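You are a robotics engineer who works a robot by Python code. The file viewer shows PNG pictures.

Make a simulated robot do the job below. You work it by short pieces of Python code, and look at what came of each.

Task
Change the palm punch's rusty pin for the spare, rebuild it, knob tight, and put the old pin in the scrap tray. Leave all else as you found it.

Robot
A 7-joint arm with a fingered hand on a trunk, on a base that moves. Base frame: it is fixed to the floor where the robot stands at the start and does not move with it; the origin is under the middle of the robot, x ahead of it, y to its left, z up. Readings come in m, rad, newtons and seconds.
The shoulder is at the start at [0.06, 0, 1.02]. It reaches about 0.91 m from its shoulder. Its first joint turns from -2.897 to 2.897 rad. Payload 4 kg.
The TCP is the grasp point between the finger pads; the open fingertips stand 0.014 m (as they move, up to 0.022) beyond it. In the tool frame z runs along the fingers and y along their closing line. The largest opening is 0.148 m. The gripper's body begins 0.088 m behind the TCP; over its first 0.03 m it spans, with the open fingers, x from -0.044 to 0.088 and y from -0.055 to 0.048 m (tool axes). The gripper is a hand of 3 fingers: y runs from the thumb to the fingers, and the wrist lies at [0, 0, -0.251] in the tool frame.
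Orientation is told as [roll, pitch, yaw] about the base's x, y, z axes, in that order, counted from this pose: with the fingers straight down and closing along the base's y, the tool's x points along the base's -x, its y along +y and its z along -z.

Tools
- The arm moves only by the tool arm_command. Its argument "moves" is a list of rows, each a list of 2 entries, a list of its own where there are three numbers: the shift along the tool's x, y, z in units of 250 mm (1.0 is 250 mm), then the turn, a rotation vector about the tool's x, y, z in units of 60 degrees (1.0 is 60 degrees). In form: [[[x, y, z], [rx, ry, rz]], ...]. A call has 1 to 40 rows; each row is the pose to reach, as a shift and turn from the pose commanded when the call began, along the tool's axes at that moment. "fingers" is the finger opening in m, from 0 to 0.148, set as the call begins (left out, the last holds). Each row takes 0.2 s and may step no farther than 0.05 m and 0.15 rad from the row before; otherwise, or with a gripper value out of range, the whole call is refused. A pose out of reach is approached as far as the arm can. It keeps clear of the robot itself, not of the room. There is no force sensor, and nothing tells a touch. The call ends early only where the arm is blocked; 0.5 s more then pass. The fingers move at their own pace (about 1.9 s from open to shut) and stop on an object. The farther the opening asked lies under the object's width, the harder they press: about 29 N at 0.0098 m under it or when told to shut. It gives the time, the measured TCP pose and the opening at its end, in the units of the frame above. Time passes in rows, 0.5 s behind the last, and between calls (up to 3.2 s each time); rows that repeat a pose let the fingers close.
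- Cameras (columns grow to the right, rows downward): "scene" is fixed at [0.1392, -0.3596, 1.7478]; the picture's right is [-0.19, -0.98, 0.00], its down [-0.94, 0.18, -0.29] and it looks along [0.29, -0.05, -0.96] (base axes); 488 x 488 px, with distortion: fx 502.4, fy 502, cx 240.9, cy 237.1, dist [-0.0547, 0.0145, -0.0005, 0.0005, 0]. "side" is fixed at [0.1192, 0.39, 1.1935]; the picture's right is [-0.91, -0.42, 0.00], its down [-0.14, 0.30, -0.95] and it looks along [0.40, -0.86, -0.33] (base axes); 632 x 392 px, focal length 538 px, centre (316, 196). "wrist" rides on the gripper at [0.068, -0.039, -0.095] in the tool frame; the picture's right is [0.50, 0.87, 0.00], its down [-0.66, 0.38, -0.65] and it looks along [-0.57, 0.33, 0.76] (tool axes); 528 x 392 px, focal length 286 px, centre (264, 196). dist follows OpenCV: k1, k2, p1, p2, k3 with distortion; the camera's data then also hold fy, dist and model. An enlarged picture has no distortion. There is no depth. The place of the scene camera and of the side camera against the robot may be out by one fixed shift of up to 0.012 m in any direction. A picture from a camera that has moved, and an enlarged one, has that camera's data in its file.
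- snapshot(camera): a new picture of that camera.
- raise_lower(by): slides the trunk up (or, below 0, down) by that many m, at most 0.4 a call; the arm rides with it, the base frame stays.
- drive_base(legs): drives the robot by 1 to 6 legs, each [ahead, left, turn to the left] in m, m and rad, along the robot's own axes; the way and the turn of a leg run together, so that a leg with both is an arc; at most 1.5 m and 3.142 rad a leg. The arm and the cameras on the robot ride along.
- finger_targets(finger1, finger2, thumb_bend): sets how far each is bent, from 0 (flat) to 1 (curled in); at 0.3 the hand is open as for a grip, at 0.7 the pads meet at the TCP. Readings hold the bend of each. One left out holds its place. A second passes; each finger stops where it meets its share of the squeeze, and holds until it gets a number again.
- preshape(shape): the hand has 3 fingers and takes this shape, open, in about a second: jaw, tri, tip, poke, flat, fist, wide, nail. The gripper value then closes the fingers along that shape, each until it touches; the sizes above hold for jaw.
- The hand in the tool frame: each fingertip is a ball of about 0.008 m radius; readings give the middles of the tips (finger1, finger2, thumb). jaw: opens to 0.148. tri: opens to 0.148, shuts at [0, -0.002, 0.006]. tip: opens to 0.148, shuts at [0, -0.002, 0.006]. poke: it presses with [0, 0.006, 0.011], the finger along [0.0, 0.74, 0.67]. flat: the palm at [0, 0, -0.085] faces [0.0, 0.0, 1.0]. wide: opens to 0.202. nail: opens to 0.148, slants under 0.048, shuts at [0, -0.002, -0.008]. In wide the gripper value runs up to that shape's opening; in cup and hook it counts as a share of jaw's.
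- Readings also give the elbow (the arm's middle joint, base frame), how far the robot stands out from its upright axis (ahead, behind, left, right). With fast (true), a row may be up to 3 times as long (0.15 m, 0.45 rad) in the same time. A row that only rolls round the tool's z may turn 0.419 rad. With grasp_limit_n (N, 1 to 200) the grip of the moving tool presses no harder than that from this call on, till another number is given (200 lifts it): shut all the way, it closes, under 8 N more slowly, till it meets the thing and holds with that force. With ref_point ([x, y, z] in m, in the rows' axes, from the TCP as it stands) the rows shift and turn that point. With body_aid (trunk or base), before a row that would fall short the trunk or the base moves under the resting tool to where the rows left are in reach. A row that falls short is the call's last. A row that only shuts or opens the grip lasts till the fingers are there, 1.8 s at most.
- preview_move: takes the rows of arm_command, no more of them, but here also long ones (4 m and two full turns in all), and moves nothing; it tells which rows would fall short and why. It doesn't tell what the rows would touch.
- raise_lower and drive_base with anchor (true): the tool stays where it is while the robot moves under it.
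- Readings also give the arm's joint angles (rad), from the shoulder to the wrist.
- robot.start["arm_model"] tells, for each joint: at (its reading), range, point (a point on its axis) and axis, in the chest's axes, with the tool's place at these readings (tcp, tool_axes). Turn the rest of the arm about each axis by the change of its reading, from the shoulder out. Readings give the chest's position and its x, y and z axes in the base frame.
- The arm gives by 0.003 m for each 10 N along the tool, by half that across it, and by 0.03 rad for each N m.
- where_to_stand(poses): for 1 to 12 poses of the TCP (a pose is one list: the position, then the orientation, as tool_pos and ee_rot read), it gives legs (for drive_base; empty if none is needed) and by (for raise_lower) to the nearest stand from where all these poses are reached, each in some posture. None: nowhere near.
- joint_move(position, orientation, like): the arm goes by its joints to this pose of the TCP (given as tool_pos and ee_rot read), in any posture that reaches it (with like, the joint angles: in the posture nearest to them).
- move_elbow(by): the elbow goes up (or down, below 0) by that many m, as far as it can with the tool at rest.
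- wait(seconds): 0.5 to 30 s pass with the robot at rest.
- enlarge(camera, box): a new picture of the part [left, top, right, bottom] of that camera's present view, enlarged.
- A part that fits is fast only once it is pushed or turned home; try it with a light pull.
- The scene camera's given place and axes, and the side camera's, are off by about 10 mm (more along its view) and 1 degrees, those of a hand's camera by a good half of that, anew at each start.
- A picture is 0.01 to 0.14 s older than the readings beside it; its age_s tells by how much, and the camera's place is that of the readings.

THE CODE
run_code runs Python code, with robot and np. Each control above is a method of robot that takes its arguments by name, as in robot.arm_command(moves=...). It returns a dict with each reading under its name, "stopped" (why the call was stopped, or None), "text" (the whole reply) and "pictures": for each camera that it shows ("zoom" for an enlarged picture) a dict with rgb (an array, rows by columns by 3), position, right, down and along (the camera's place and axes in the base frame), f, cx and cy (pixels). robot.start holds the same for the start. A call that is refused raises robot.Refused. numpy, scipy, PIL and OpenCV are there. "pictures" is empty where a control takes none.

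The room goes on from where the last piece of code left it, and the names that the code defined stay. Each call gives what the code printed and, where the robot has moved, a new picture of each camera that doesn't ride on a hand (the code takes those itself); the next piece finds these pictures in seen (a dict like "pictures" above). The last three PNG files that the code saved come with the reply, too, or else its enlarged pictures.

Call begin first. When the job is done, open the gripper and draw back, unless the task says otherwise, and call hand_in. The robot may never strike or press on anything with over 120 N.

Request:
begin()

```text
The code runs in /workdir/runs/start0.
time: 0.0
tool_pos: [0.0511, -0.2962, 1.0163]
ee_rot: [0.001, 0.0, 0.0]
width: 0.1477
shape: jaw
bend: [0.3, 0.3, 0.3]
fingertips: [[0.0707, 0.0412, 0.0057], [-0.0708, 0.0411, 0.0059], [-0.0003, -0.0819, 0.0061]]
joint angles: [0.216, -0.447, -1.077, 2.121, -0.41, 1.269, -2.691]
elbow: [-0.0713, -0.0056, 1.3285]
trunk travel left (down, up): [-0.455, 0.135]
robot x, y, heading: [0.0021, 0.0033, 0.0]
stands out: [0.261, 0.285, 0.338, 0.388]
chest position: [-0.001, 0.0005, 1.0193]
chest axes: [[1.0, 0.0, 0.0001], [0.0, 1.0, 0.0], [-0.0001, 0.0, 1.0]]
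at 0 s; pictures: scene, side
```

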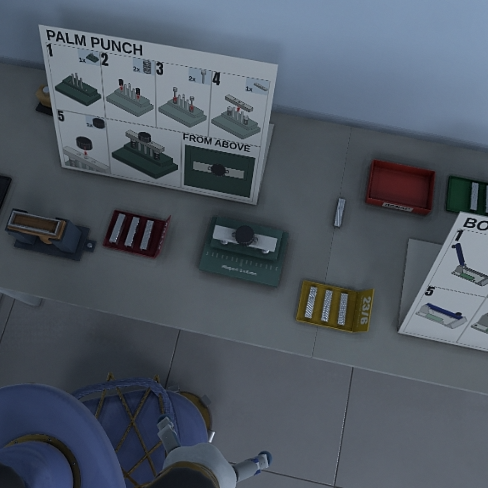

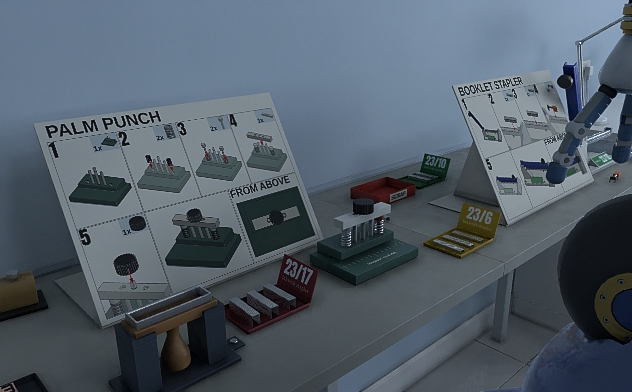

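```python
from PIL import Image
import cv2
def save(p,name,scale=1):
    im=Image.fromarray(p['rgb'] if isinstance(p,dict) else p)
    if scale!=1: im=im.resize((int(im.width*scale),int(im.height*scale)),Image.LANCZOS)
    im.save(name)
print(robot.start.keys())
print(robot.start['arm_model'])
a=robot.enlarge(camera='side',box=[30,85,330,335]); save(a['pictures']['zoom'],'a.png'); print(a['text'])
a=robot.enlarge(camera='side',box=[305,185,425,295]); save(a['pictures']['zoom'],'b.png')
a=robot.enlarge(camera='scene',box=[190,185,360,305]); save(a['pictures']['zoom'],'c.png')
print({k:v for k,v in a['pictures']['zoom'].items() if k!='rgb'}, a['pictures']['zoom']['rgb'].shape)
```

```text
dict_keys(['stopped', 'text', 'time', 'tool_pos', 'ee_rot', 'width', 'shape', 'bend', 'fingertips', 'joint angles', 'elbow', 'trunk travel left (down, up)', 'robot x, y, heading', 'stands out', 'chest position', 'chest axes', 'pictures', 'arm_model'])
{'at': [0.21642, -0.44611, -1.07722, 2.1211, -0.40928, 1.26868, -2.69182], 'range': [[-2.86234, 2.86234], [-1.46608, 2.05949], [-2.56563, 2.56563], [0.03491, 2.56563], [-2.86234, 2.86234], [-2.00713, 2.00713], [-3.00197, 3.00197]], 'point': [[0.0601, 0.0, -0.1617], [0.0601, 0.0, 0.0002], [0.0176, 0.0093, 0.0913], [-0.0734, -0.0036, 0.3113], [-0.0392, -0.1079, 0.3125], [0.0521, -0.2969, 0.247], [0.0521, -0.2969, 0.177]], 'axis': [[-0.0001, 0.0, -1.0], [0.2147, 0.9767, 0.0], [-0.4213, 0.0926, 0.9022], [0.8777, 0.2921, 0.3798], [0.415, -0.8598, -0.2977], [0.9006, 0.4347, -0.0001], [-0.0002, 0.0001, -1.0]], 'slides': [False, False, False, False, False, False, False], 'tcp': [0.052, -0.2969, -0.0036], 'tool_axes': [[-1.0, 0.0, 0.0002], [0.0, 1.0, 0.0001], [-0.0002, 0.0001, -1.0]]}
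1.57 times; it has an f, cx and cy of its own
{'position': array([ 0.1392, -0.3596,  1.7478]), 'right': array([-0.1868, -0.9824,  0.    ]), 'down': array([-0.9398,  0.1787, -0.2913]), 'along': array([ 0.2862, -0.0544, -0.9566]), 'f': 1437.4, 'cx': 145.9, 'cy': 221.1, 'age_s': 0.106} (488, 488, 3)
at 0 s; pictures: a.png, b.png, c.png
```

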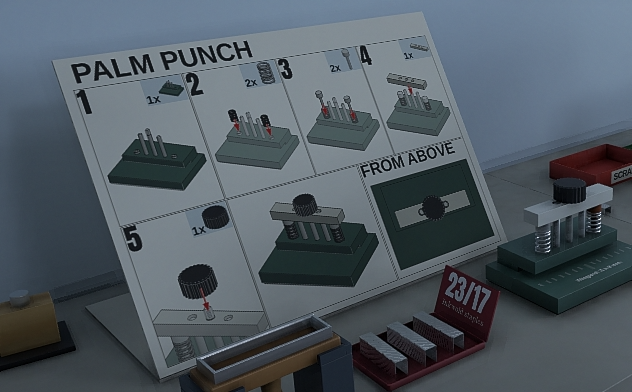

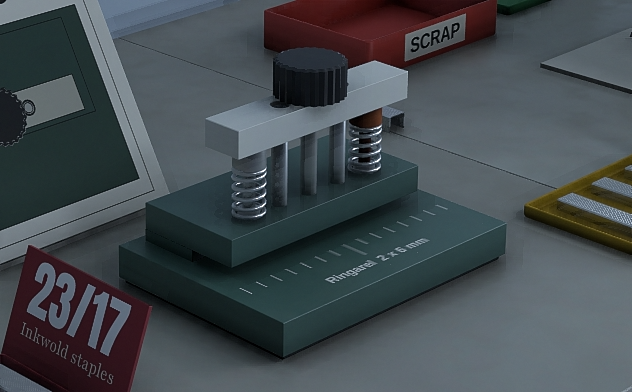

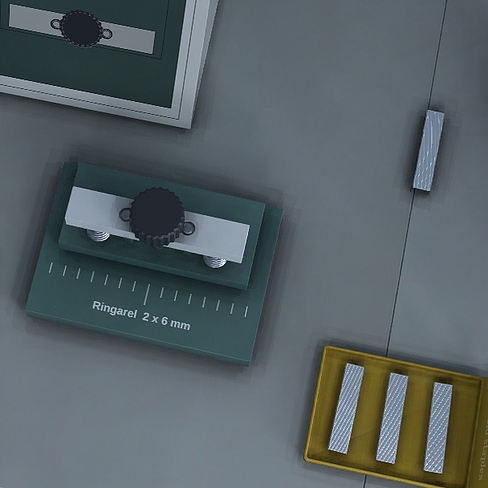

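```python
a=robot.enlarge(camera='scene',box=[35,20,285,210]); save(a['pictures']['zoom'],'a.png',2)
a=robot.enlarge(camera='scene',box=[0,150,180,290]); save(a['pictures']['zoom'],'b.png',2)
a=robot.enlarge(camera='side',box=[480,80,632,230]); save(a['pictures']['zoom'],'c.png',2)
```

```text
at 0 s; pictures: a.png, b.png, c.png
```

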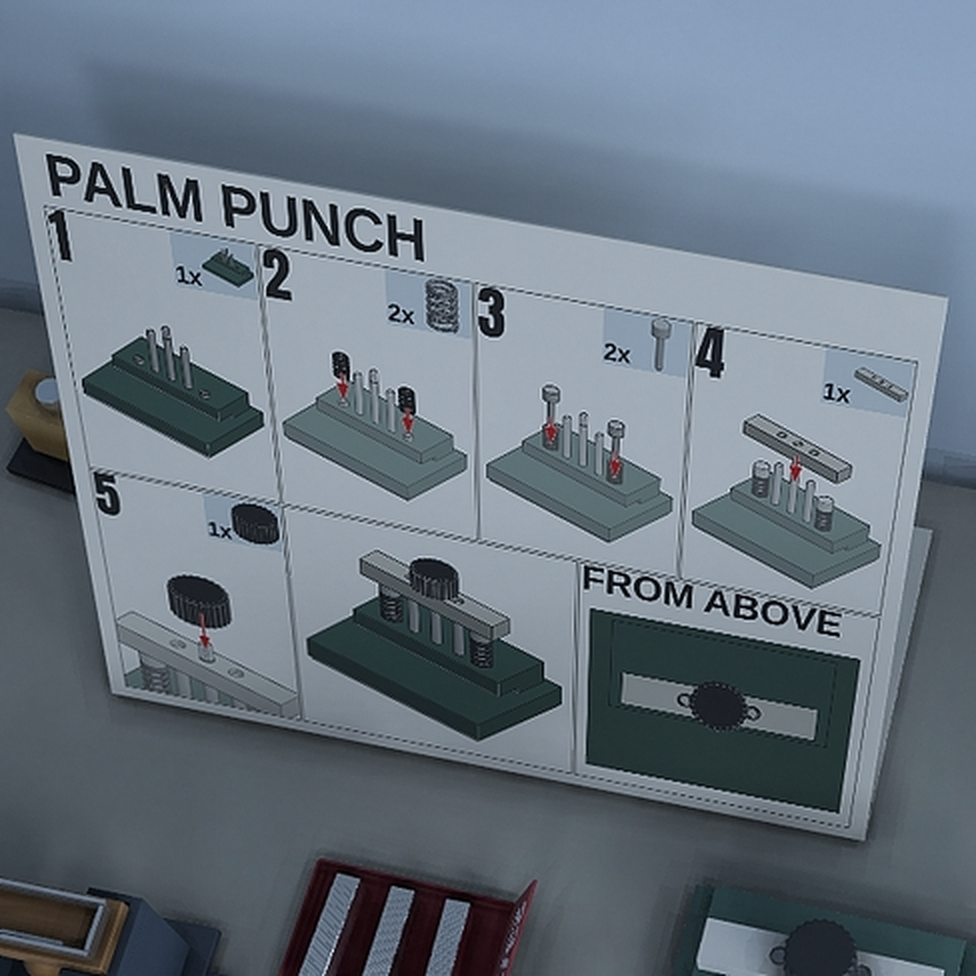

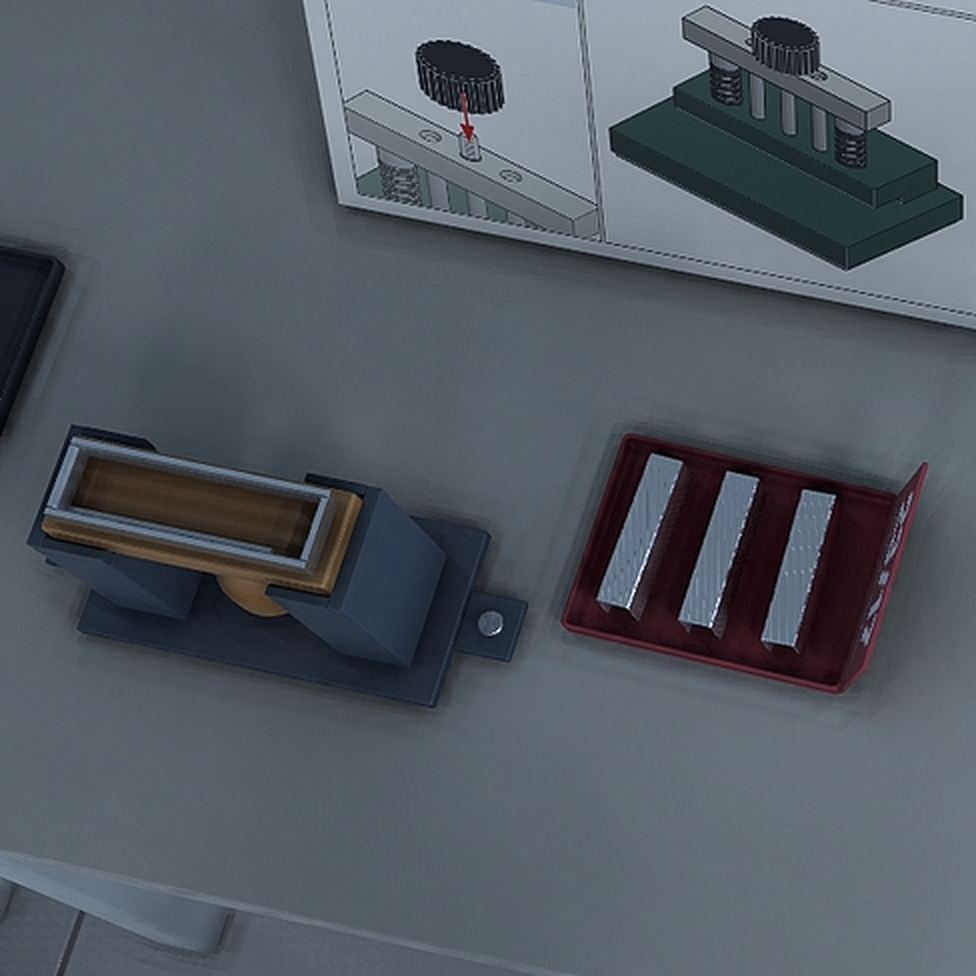

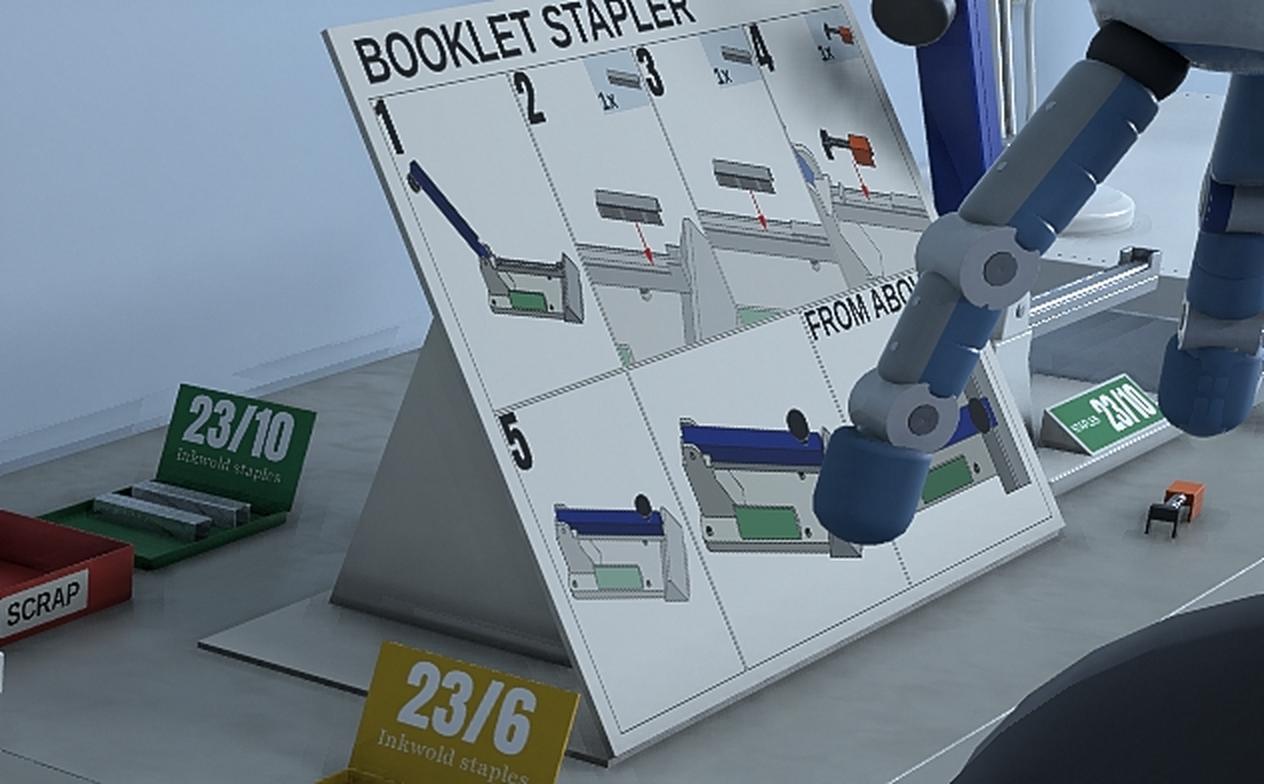

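```python
a=robot.enlarge(camera='side',box=[0,250,150,392]); save(a['pictures']['zoom'],'a.png',1.5)
a=robot.enlarge(camera='scene',box=[340,130,488,280]); save(a['pictures']['zoom'],'b.png',1.5)
a=robot.snapshot(camera='wrist'); save(a['pictures']['wrist'],'c.png',1.5); print(a['text']);print({k:v for k,v in a['pictures']['wrist'].items() if k!='rgb'})
for c in ['scene','side']: print({k:v for k,v in robot.start['pictures'][c].items() if k!='rgb'})
```

```text
taken
{'position': array([-0.0137, -0.3358,  1.1108]), 'right': array([-5.00e-01,  8.66e-01,  7.00e-04]), 'down': array([0.6548, 0.3775, 0.6548]), 'along': array([ 0.5668,  0.3278, -0.7558]), 'f': 285.8, 'cx': 264.0, 'cy': 196.0, 'age_s': 0.132}
{'position': array([ 0.1392, -0.3596,  1.7478]), 'right': array([-0.1868, -0.9824,  0.    ]), 'down': array([-0.9398,  0.1787, -0.2913]), 'along': array([ 0.2862, -0.0544, -0.9566]), 'f': 502.4, 'cx': 240.9, 'cy': 237.1, 'fy': 502.0, 'dist': array([-0.0547,  0.0145, -0.0005,  0.0005,  0.    ]), 'model': 'radial', 'age_s': 0.106}
{'position': array([0.1192, 0.39  , 1.1935]), 'right': array([-0.9073, -0.4205,  0.    ]), 'down': array([-0.1374,  0.2964, -0.9451]), 'along': array([ 0.3974, -0.8575, -0.3267]), 'f': 538.5, 'cx': 316.0, 'cy': 196.0, 'age_s': 0.125}
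at 0 s; pictures: a.png, b.png, c.png
```

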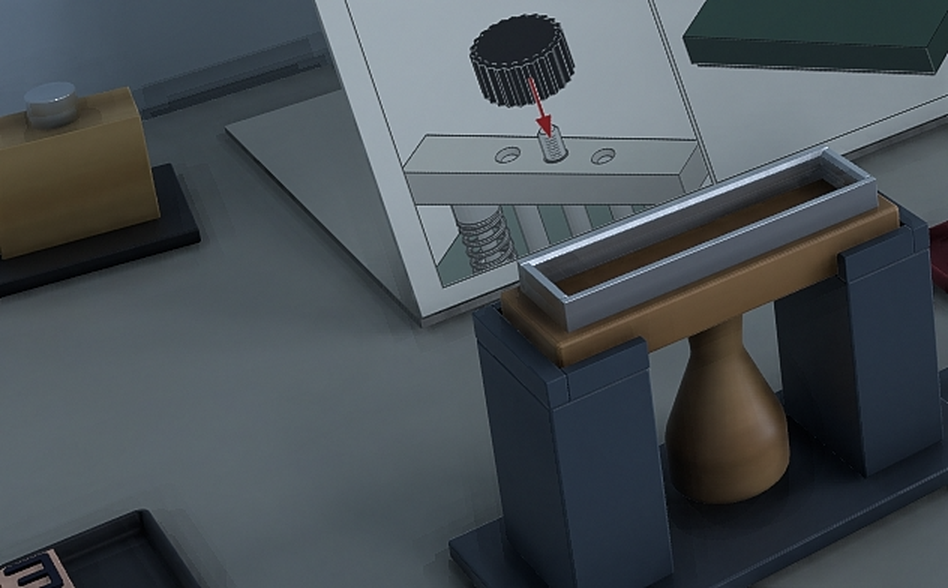

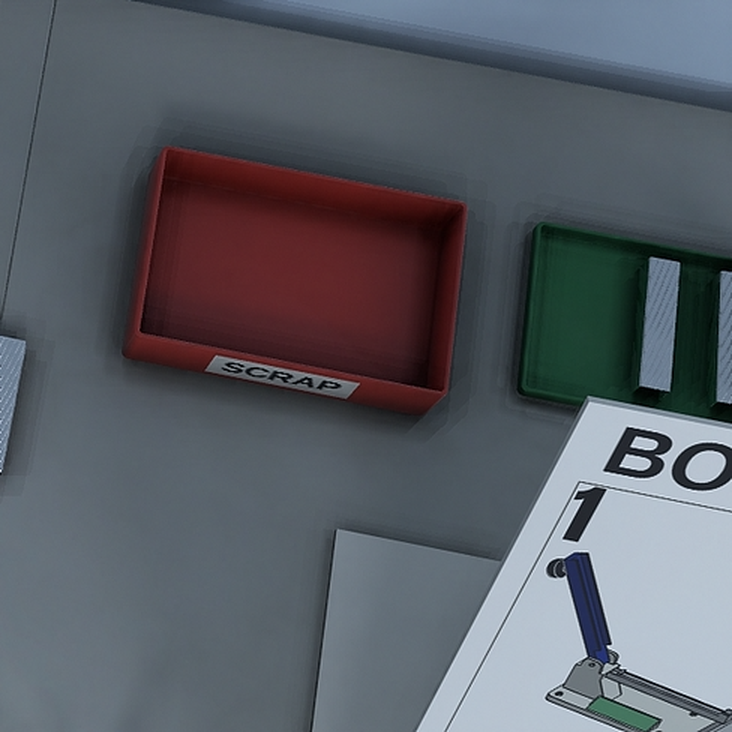

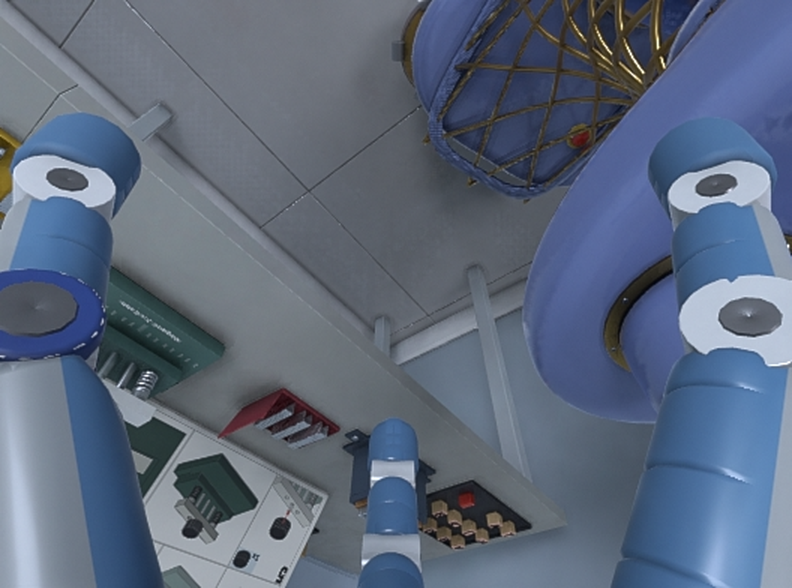

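```python
from scipy.spatial.transform import Rotation as Rot
def ray(p,u,v):
    fx=p['f']; fy=p.get('fy',fx)
    if 'dist' in p and p['dist'] is not None:
        K=np.array([[fx,0,p['cx']],[0,fy,p['cy']],[0,0,1.]])
        x,y=cv2.undistortPoints(np.array([[[u,v]]],float),K,np.array(p['dist'],float))[0,0]
    else:
        x=(u-p['cx'])/fx; y=(v-p['cy'])/fy
    d=np.array(p['along'])+x*np.array(p['right'])+y*np.array(p['down'])
    return np.array(p['position'],float), d/np.linalg.norm(d)
def onz(p,u,v,z):
    o,d=ray(p,u,v); return o+d*(z-o[2])/d[2]
def tri(*obs):
    A=np.zeros((3,3));b=np.zeros(3);rs=[]
    for p,u,v in obs:
        o,d=ray(p,u,v); M=np.eye(3)-np.outer(d,d); A+=M;b+=M@o; rs.append((o,M))
    X=np.linalg.solve(A,b)
    return X,[float(np.linalg.norm(M@(X-o))) for o,M in rs]
def proj(p,X):
    d=np.array(X)-np.array(p['position']); z=d@p['along']
    x=d@p['right']/z; y=d@p['down']/z
    if 'dist' in p:
        k1,k2,p1,p2,k3=p['dist']; r2=x*x+y*y; s=1+k1*r2+k2*r2*r2+k3*r2**3
        x,y=x*s+2*p1*x*y+p2*(r2+2*x*x), y*s+p1*(r2+2*y*y)+2*p2*x*y
    return np.array([p['cx']+p['f']*x,p['cy']+p.get('fy',p['f'])*y])
np.set_printoptions(precision=4,suppress=True,linewidth=150)
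S0=robot.start['pictures']['scene'];D0=robot.start['pictures']['side']
zs=robot.enlarge(camera='scene',box=[195,200,295,300])['pictures']['zoom']; save(zs,'a.png',2)
zd=robot.enlarge(camera='side',box=[305,185,425,295])['pictures']['zoom']; save(zd,'b.png',2)
print('knob',tri((S0,245,234),(D0,363,201)))
print('card TL',tri((S0,39,25),(D0,34,123)))
print('card TR',tri((S0,278,65),(D0,271,93)))
print('card BR',tri((S0,256,204),(D0,324,240)))
print('card BL',tri((S0,61,167),(D0,103,328)))
print('card2 TL',tri((S0,460,212),(D0,451,85)))
print('card2 BL',tri((S0,398,332),(D0,505,225)))
```

```text
knob (array([ 0.403 , -0.4161,  0.8896]), [0.0027136703579334802, 0.002713670357933415])
card TL (array([ 0.7952, -0.1269,  1.0404]), [0.0031936805826616762, 0.0031936805826618493])
card TR (array([ 0.632 , -0.5149,  1.0427]), [0.0013746617534682634, 0.001374661753468143])
card BR (array([ 0.4931, -0.4574,  0.7854]), [0.002175048588300773, 0.002175048588300773])
card BL (array([ 0.6537, -0.0682,  0.7797]), [0.0007165395495591431, 0.0007165395495590744])
card2 TL (array([ 0.3306, -0.7272,  1.0489]), [0.004867346528507913, 0.004867346528507774])
card2 BL (array([ 0.1906, -0.6719,  0.7881]), [0.005460331449035992, 0.005460331449036033])
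at 0 s; pictures: a.png, b.png
```

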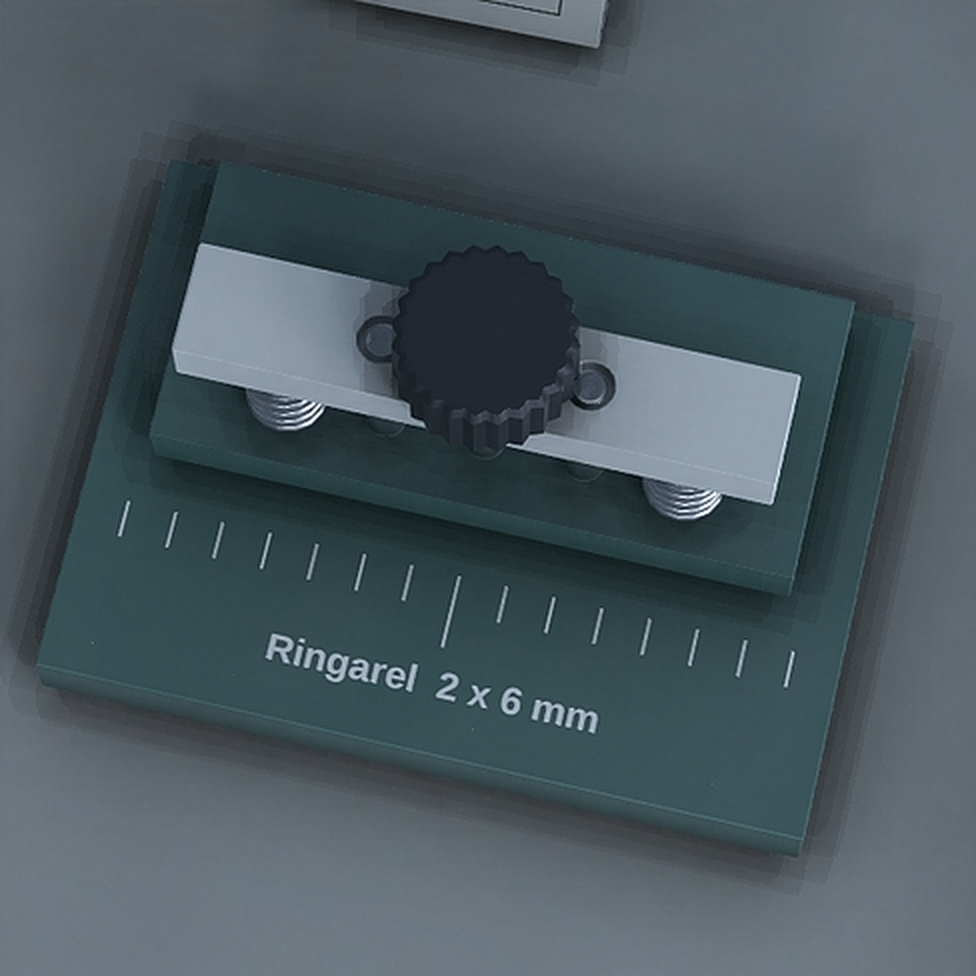

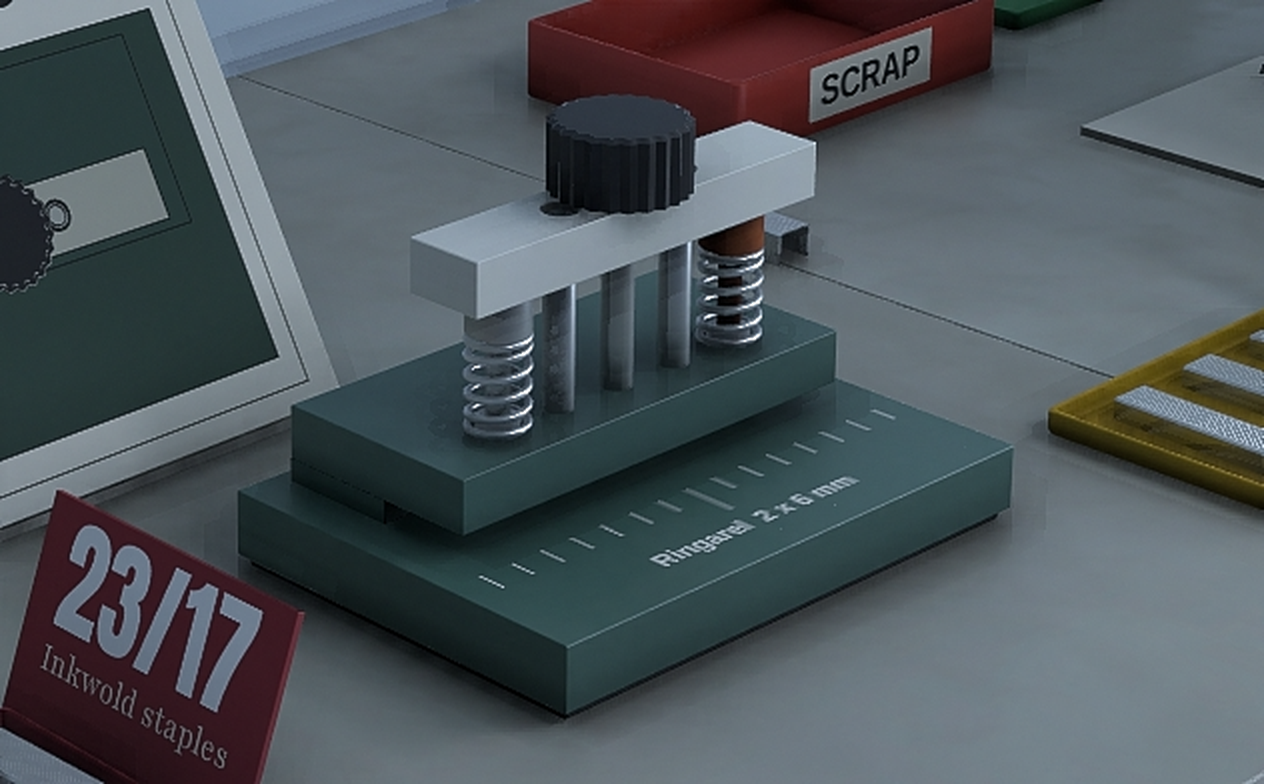

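```python
z1=robot.enlarge(camera='side',box=[0,255,80,325])['pictures']['zoom']; save(z1,'a.png',1.5)
z2=robot.enlarge(camera='scene',box=[10,60,90,140])['pictures']['zoom']; save(z2,'b.png',1.5)
z3=robot.enlarge(camera='side',box=[190,310,280,380])['pictures']['zoom']; save(z3,'c.png',1.5)
print(tri((S0,48,89),(D0,11,274)))
print(tri((S0,90,245),(D0,234,341)))
for uv in [(0,285),(250,343),(488,392),(0,58),(280,113),(488,155)]:
    print(uv,onz(S0,*uv,0.78))
```

```text
(array([ 0.8208, -0.0665,  0.8256]), [0.0032148516023339487, 0.0032148516023338485])
(array([ 0.4693, -0.1132,  0.7835]), [0.0013380254924532874, 0.0013380254924533306])
(0, 285) [0.4203 0.0732 0.78  ]
(250, 343) [ 0.2191 -0.3923  0.78  ]
(488, 392) [ 0.0446 -0.8118  0.78  ]
(0, 58) [0.957  0.0508 0.78  ]
(280, 113) [ 0.6915 -0.5515  0.78  ]
(488, 155) [ 0.5108 -0.9707  0.78  ]
at 0 s; pictures: a.png, b.png, c.png
```

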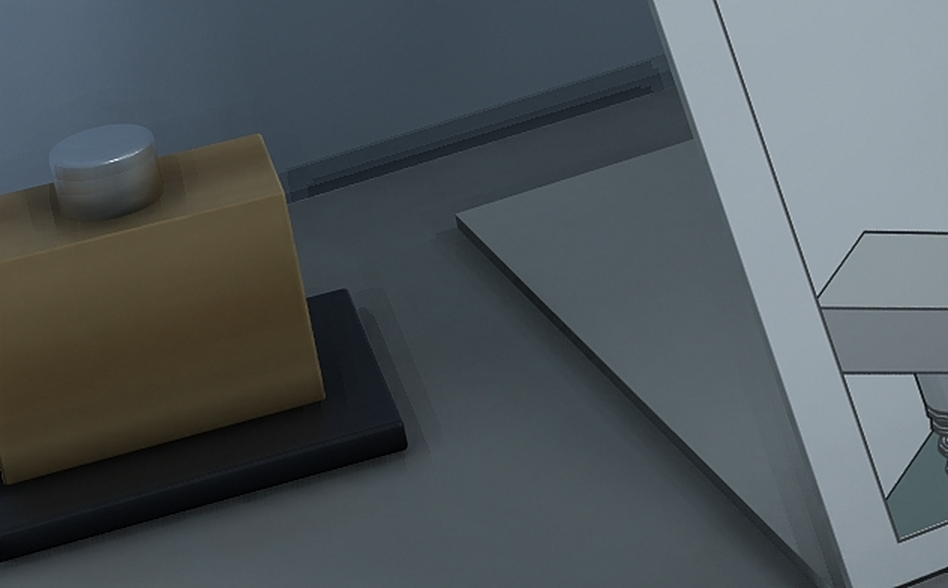

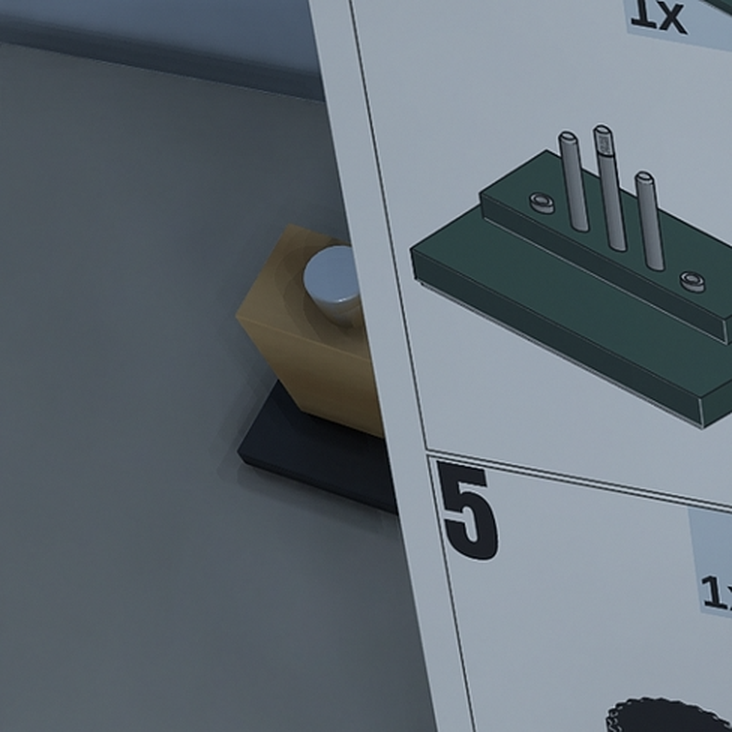

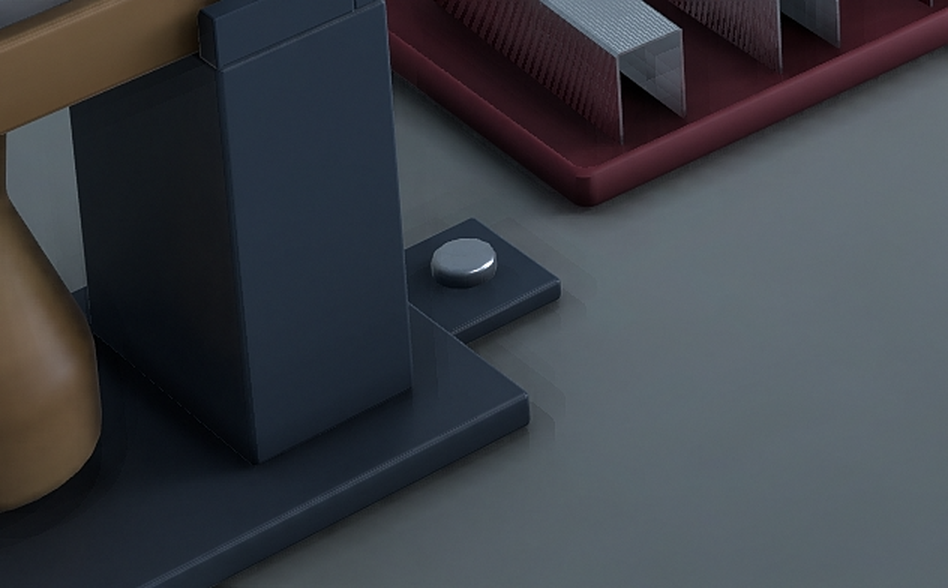

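```python
print('scrap',onz(S0,401,187,0.79), tri((S0,366,202),(D0,375.5,196.5)))
yaw=np.radians(-22.4)
P=[0.403,-0.416,0.87,0,0,yaw]; P2=[0.403,-0.416,0.97,0,0,yaw]
Sp=[0.821,-0.067,0.82,0,0,yaw]; Sp2=[0.821,-0.067,0.90,0,0,yaw]
Sc=[0.46,-0.75,0.82,0,0,yaw]
for poses in ([P,P2],[P,P2,Sp,Sp2],[P,P2,Sp,Sp2,Sc],[P,P2,Sc],[Sp,Sp2]):
    r=robot.where_to_stand(poses=poses); print(r['text'])
z1=robot.enlarge(camera='scene',box=[0,290,280,488])['pictures']['zoom']; save(z1,'a.png',1.5)
```

```text
scrap [ 0.4703 -0.7594  0.79  ] (array([ 0.4572, -0.6719,  0.8069]), [0.010802190503529636, 0.010802190503529662])
legs: [[0.0, -0.075, 0.0]]
by: 0.0
legs: [[0.225, -0.075, 0.0]]
by: 0.1
legs: [[0.225, -0.15, 0.0]]
by: 0.1
legs: [[0.075, -0.375, 0.0]]
by: 0.1
legs: [[0.225, -0.075, 0.0]]
by: 0.1
at 0 s; pictures: scene, side, a.png
```

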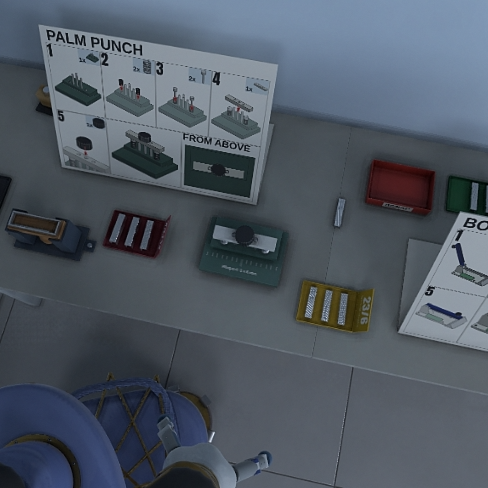

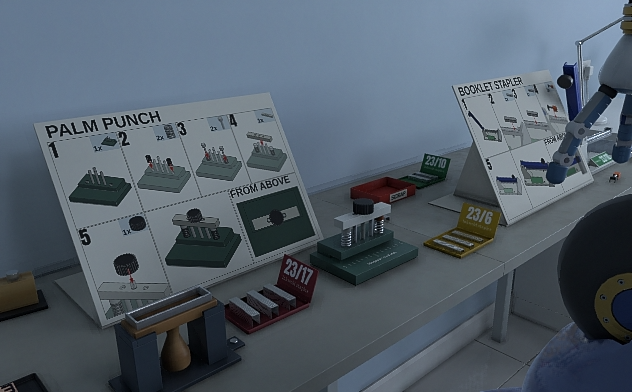

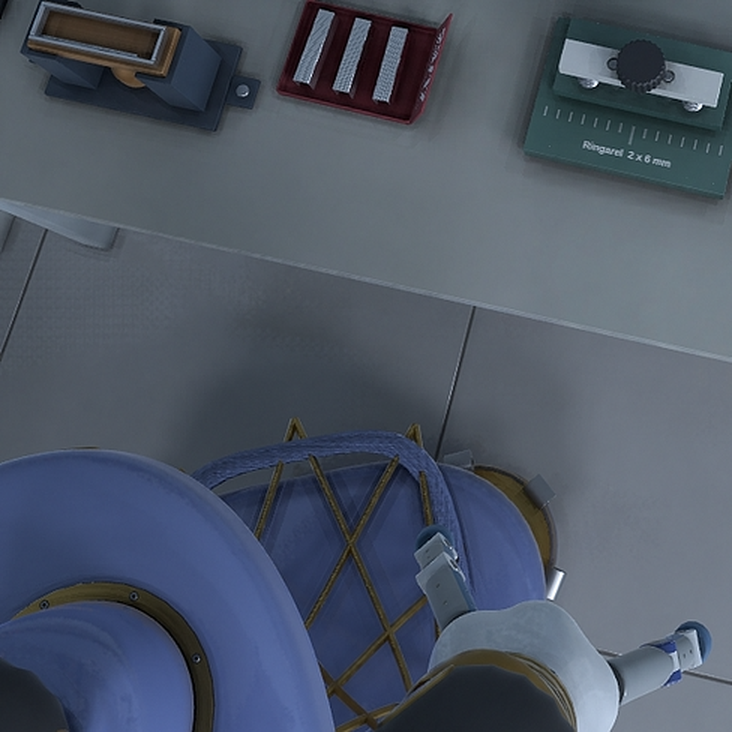

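```python
pts=[(0,462),(90,449),(180,474),(260,548),(310,640),(335,725)]
for z in [0.6,0.7,0.75,0.8,0.85,0.9]:
    X=np.array([onz(z1,u/1.5,v/1.5,z)[:2] for u,v in pts])
    A=np.c_[2*X,np.ones(len(X))]; s=np.linalg.lstsq(A,(X**2).sum(1),rcond=None)[0]
    print(z,s[:2],np.sqrt(s[2]+s[0]**2+s[1]**2))
for z in [0.1,0.2,0.3,0.4]:
    print(z,[onz(z1,u/1.5,v/1.5,z) for u,v in [(295,420),(415,425),(545,480),(560,580)]])
print('leg',onz(z1,115/1.5,248/1.5,0), onz(D0,500,343,0))
z2=robot.enlarge(camera='side',box=[430,190,632,392])['pictures']['zoom']; save(z2,'b.png',1.5)
```

```text
0.6 [-0.0032  0.1618] 0.2445768874003454
0.7 [0.0092 0.1164] 0.2232685682332131
0.75 [0.0154 0.0937] 0.21261440864964706
0.8 [0.0216 0.071 ] 0.20196024906608073
0.85 [0.0278 0.0483] 0.19130608948251449
0.9 [0.034  0.0256] 0.1806519298989484
0.1 [array([0.264 , 0.0407, 0.1   ]), array([ 0.2303, -0.1047,  0.1   ]), array([ 0.1362, -0.252 ,  0.1   ]), array([ 0.0203, -0.2505,  0.1   ])]
0.2 [array([0.2564, 0.0164, 0.2   ]), array([ 0.2247, -0.1201,  0.2   ]), array([ 0.1364, -0.2585,  0.2   ]), array([ 0.0275, -0.2571,  0.2   ])]
0.3 [array([ 0.2488, -0.0079,  0.3   ]), array([ 0.2192, -0.1356,  0.3   ]), array([ 0.1366, -0.265 ,  0.3   ]), array([ 0.0347, -0.2637,  0.3   ])]
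0.4 [array([ 0.2413, -0.0322,  0.4   ]), array([ 0.2137, -0.1511,  0.4   ]), array([ 0.1367, -0.2716,  0.4   ]), array([ 0.042 , -0.2704,  0.4   ])]
leg [0.5436 0.2813 0.    ] [ 0.221  -1.4885  0.    ]
at 0 s; pictures: b.png
```

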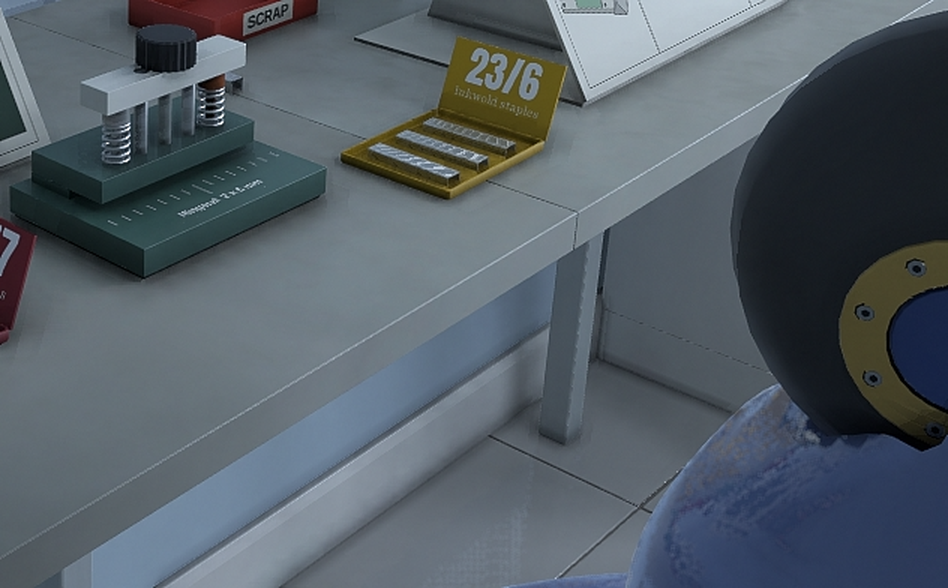

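```python
r=robot.drive_base(legs=[[0,0,-0.391],[0.0,-0.24,0],[0.07,0,0]]); print(r['text'])
print(r['pictures'].keys())
for c in r['pictures']: print({k:v for k,v in r['pictures'][c].items() if k!='rgb'})
```

```text
time: 4.2
tool_pos: [-0.0917, -0.5418, 1.0161]
ee_rot: [-0.001, 0.001, -0.391]
width: 0.1477
shape: jaw
bend: [0.3, 0.3, 0.3]
fingertips: [[0.0707, 0.0412, 0.0057], [-0.0708, 0.0411, 0.0059], [-0.0003, -0.0819, 0.0061]]
joint angles: [0.216, -0.447, -1.077, 2.121, -0.41, 1.269, -2.691]
elbow: [-0.0976, -0.2238, 1.3294]
trunk travel left (down, up): [-0.455, 0.135]
robot x, y, heading: [-0.0245, -0.248, -0.393]
stands out: [0.261, 0.332, 0.338, 0.388]
chest position: [-0.0265, -0.2479, 1.0198]
chest axes: [[0.9246, -0.3809, -0.0003], [0.3809, 0.9246, 0.0001], [0.0002, -0.0002, 1.0]]
dict_keys([])
at 4 s; pictures: scene, side
```

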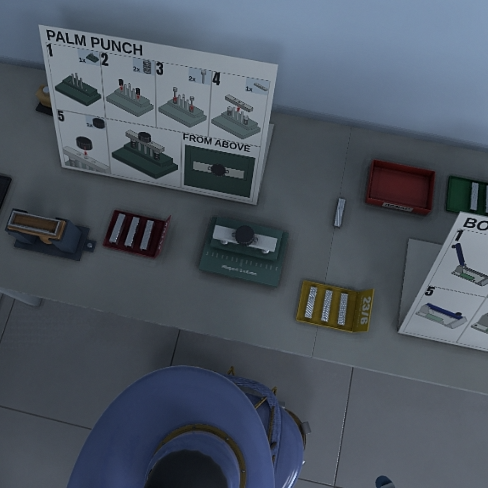

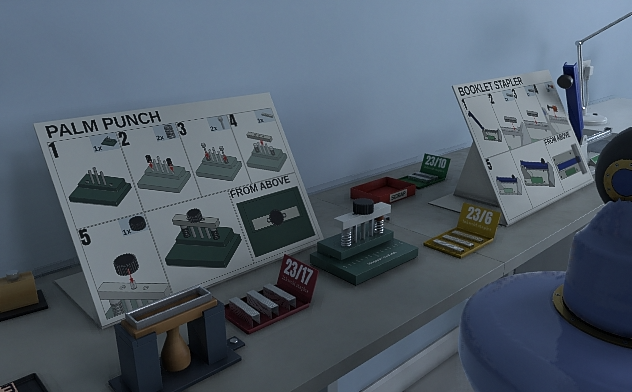

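```python
R0=np.diag([-1.,1,-1])
YAW0=np.radians(-22.4)
NV=np.array([np.cos(YAW0),np.sin(YAW0),0]); UV=np.array([-np.sin(YAW0),np.cos(YAW0),0]); ZV=np.array([0,0,1.])
def Rof(rpy): return Rot.from_euler('xyz',rpy).as_matrix()@R0
def rpyof(R): return Rot.from_matrix(R@R0.T).as_euler('xyz')
def Ryaw(deg): return Rof([0,0,np.radians(deg)])
def T2B(n,u,z): return n*NV+u*UV+z*ZV
def B2T(p): return np.array([p@NV,p@UV,p[2]])
ST={'r':r}
def upd(r):
    if 'tool_pos' in r: ST['r']=r
    if r.get('stopped'): print('STOPPED:',r['stopped'])
    return r
def cur(): return np.array(ST['r']['tool_pos']),Rof(ST['r']['ee_rot'])
def show(r=None):
    r=r or ST['r']
    print('t',r['time'],'pos',np.array(r['tool_pos']),'T',B2T(np.array(r['tool_pos'])),'rpy',np.degrees(r['ee_rot']).round(2),'w',r['width'],'q',r['joint angles'],'elb',r['elbow'])
def rows_to(p,R,step=0.03,astep=0.12,p0=None,Rr=None,hold=0):
    if p0 is None: p0,Rr=cur()
    d=Rr.T@(np.array(p)-p0); rv=Rot.from_matrix(Rr.T@R).as_rotvec()
    n=int(max(1,np.ceil(np.linalg.norm(d)/step),np.ceil(np.linalg.norm(rv)/astep)))
    rows=[[list(map(float,d*i/n/0.25)),list(map(float,rv*i/n/(np.pi/3)))] for i in range(1,n+1)]
    return rows+[rows[-1]]*hold
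def goto(p,R=None,step=0.03,astep=0.12,hold=0,**kw):
    if R is None: R=cur()[1]
    rows=rows_to(p,R,step,astep,hold=hold)
    assert len(rows)<=40,len(rows)
    return upd(robot.arm_command(moves=rows,**kw))
def prev(p,R):
    r=robot.preview_move(moves=rows_to(p,R,0.045,0.14)); print(r['text'])
for y in [-22.4,67.6,-112.4]:
    print(y); prev(T2B(0.45,-0.27,1.05),Ryaw(y))
```

```text
-22.4
every row is in reach
fingertips at the last pose, as now bent (base frame): [[0.263, -0.356, 1.045], [0.395, -0.41, 1.045], [0.282, -0.497, 1.045]]
67.6
every row is in reach
fingertips at the last pose, as now bent (base frame): [[0.248, -0.471, 1.045], [0.302, -0.34, 1.045], [0.389, -0.453, 1.045]]
-112.4
every row is in reach
fingertips at the last pose, as now bent (base frame): [[0.378, -0.371, 1.045], [0.324, -0.503, 1.045], [0.237, -0.39, 1.045]]
at 4 s; pictures: scene, side
```

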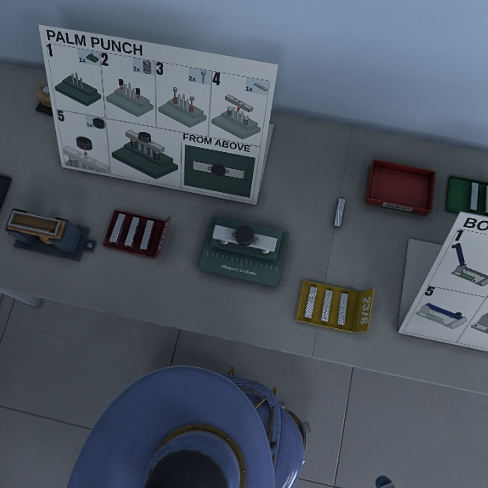

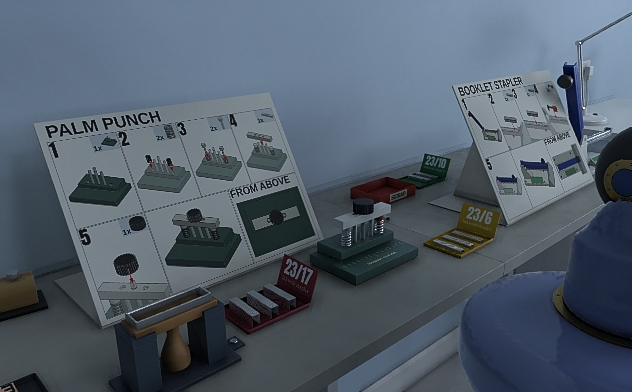

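```python
goto(T2B(0.33,-0.44,1.05),Ryaw(-22.4),step=0.04); show()
goto(T2B(0.47,-0.23,1.02),Ryaw(-22.4),step=0.04); show()
def wr(name=None,scale=1.5,rot=True):
    p=robot.snapshot(camera='wrist')['pictures']['wrist']
    if name: save(p,name,scale)
    return p
w=wr('a.png',2)
```

```text
t 5.9 pos [ 0.1372 -0.5341  1.0503] T [ 0.3304 -0.4415  1.0503] rpy [ -0.11   0.17 -22.46] w 0.1477 q [0.073, -0.267, -0.585, 2.068, -0.155, 1.302, -2.169] elb [-0.0317, -0.2623, 1.3547]
t 7.8 pos [ 0.3477 -0.3894  1.0209] T [ 0.4699 -0.2275  1.0209] rpy [  0.17  -0.11 -22.46] w 0.1477 q [-0.182, -0.031, -0.147, 1.981, -0.002, 1.19, -1.536] elb [0.0507, -0.2813, 1.359]
at 8 s; pictures: scene, side, a.png
```

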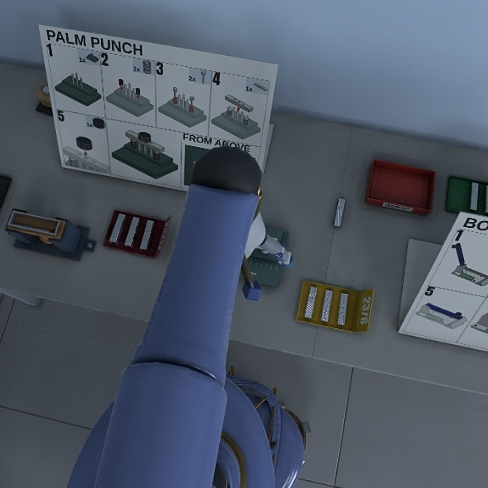

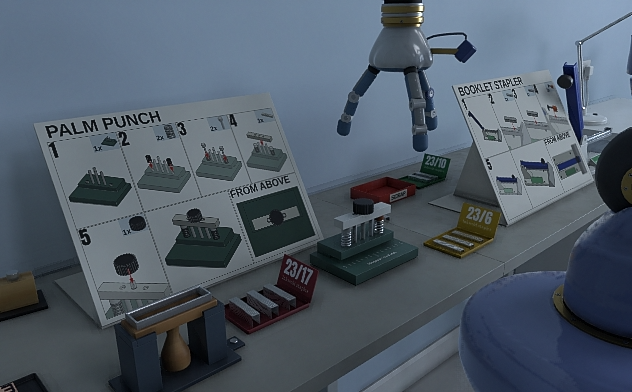

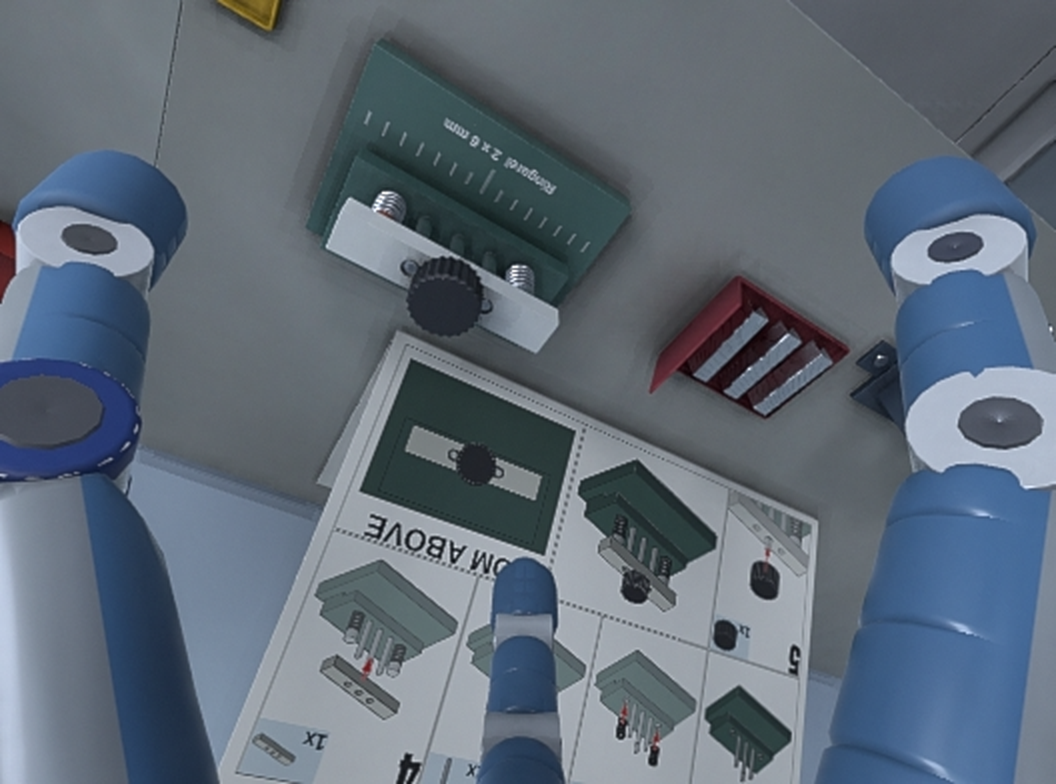

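```python
import time
VIEWS=[]
def hires(cam='wrist',n=2):
    # mosaic of enlargements -> one picture with n times the resolution
    p=robot.snapshot(camera=cam)['pictures'][cam]
    H,W=p['rgb'].shape[:2]
    out=np.zeros((H*n,W*n,3),np.uint8); info=[]
    for i in range(n):
        for j in range(n):
            z=robot.enlarge(camera=cam,box=[W*j/n,H*i/n,W*(j+1)/n,H*(i+1)/n])['pictures']['zoom']
            out[H*i:H*(i+1),W*j:W*(j+1)]=z['rgb']; info.append((z['f'],z['cx']+W*j,z['cy']+H*i))
    q={k:z[k] for k in ['position','right','down','along']}
    q.update(rgb=out,f=info[0][0],cx=info[0][1],cy=info[0][2],info=info)
    q['tp'],q['tR']=cur()
    return q
t0=time.time()
v=hires(); print(v['info'],time.time()-t0); VIEWS.append(v)
for (n,u,z,y) in [(0.52,-0.23,0.95,-22.4),(0.53,-0.23,0.95,-67),(0.53,-0.23,0.95,-112.4),(0.53,-0.23,0.95,-157),(0.53,-0.23,0.95,-202),(0.53,-0.23,0.95,-247)]:
    goto(T2B(n,u,z),Ryaw(y),hold=2); show(); VIEWS.append(hires())
def rot180(im): return im[::-1,::-1].copy()
save(np.vstack([np.hstack([VIEWS[i]['rgb'] for i in (1,2)]),np.hstack([VIEWS[i]['rgb'] for i in (3,4)]),np.hstack([VIEWS[i]['rgb'] for i in (5,6)])]),'a.png',0.6)
print(time.time()-t0)
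```

```text
[(571.6, 528.0, 392.0), (571.6, 528.0, 392.0), (571.6, 528.0, 392.0), (571.6, 528.0, 392.0)] 3.976144313812256
t 9.1 pos [ 0.394  -0.4115  0.9517] T [ 0.5211 -0.2303  0.9517] rpy [  0.17  -0.11 -22.46] w 0.1477 q [-0.159, 0.187, -0.154, 1.955, 0.038, 1.002, -1.585] elb [0.123, -0.2989, 1.3436]
t 11.0 pos [ 0.4013 -0.4153  0.9482] T [ 0.5293 -0.231   0.9482] rpy [  0.    -0.23 -67.09] w 0.1477 q [-0.227, 0.216, -0.232, 1.923, 0.056, 1.007, -0.82] elb [0.1319, -0.2955, 1.3427]
t 12.9 pos [ 0.4015 -0.4137  0.9501] T [ 0.5289 -0.2295  0.9501] rpy [  -0.23   -0.17 -112.13] w 0.1477 q [-0.307, 0.222, -0.319, 1.918, 0.077, 1.018, -0.051] elb [0.1362, -0.2909, 1.3417]
t 14.8 pos [ 0.4024 -0.414   0.9501] T [ 0.5298 -0.2294  0.9501] rpy [   0.      0.17 -156.88] w 0.1477 q [-0.382, 0.229, -0.412, 1.918, 0.11, 1.014, 0.7] elb [0.1397, -0.2862, 1.3401]
t 16.7 pos [ 0.4033 -0.4153  0.9492] T [ 0.5311 -0.2303  0.9492] rpy [ -0.11   0.   157.79] w 0.1477 q [-0.468, 0.241, -0.513, 1.915, 0.141, 1.019, 1.461] elb [0.1404, -0.2818, 1.3407]
t 18.6 pos [ 0.402 -0.414  0.952] T [ 0.5294 -0.2296  0.952 ] rpy [ -0.23   0.   113.1 ] w 0.1477 q [-0.606, 0.258, -0.675, 1.918, 0.19, 1.026, 2.194] elb [0.1449, -0.2686, 1.3379]
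39.01263213157654
at 19 s; pictures: scene, side, a.png
```

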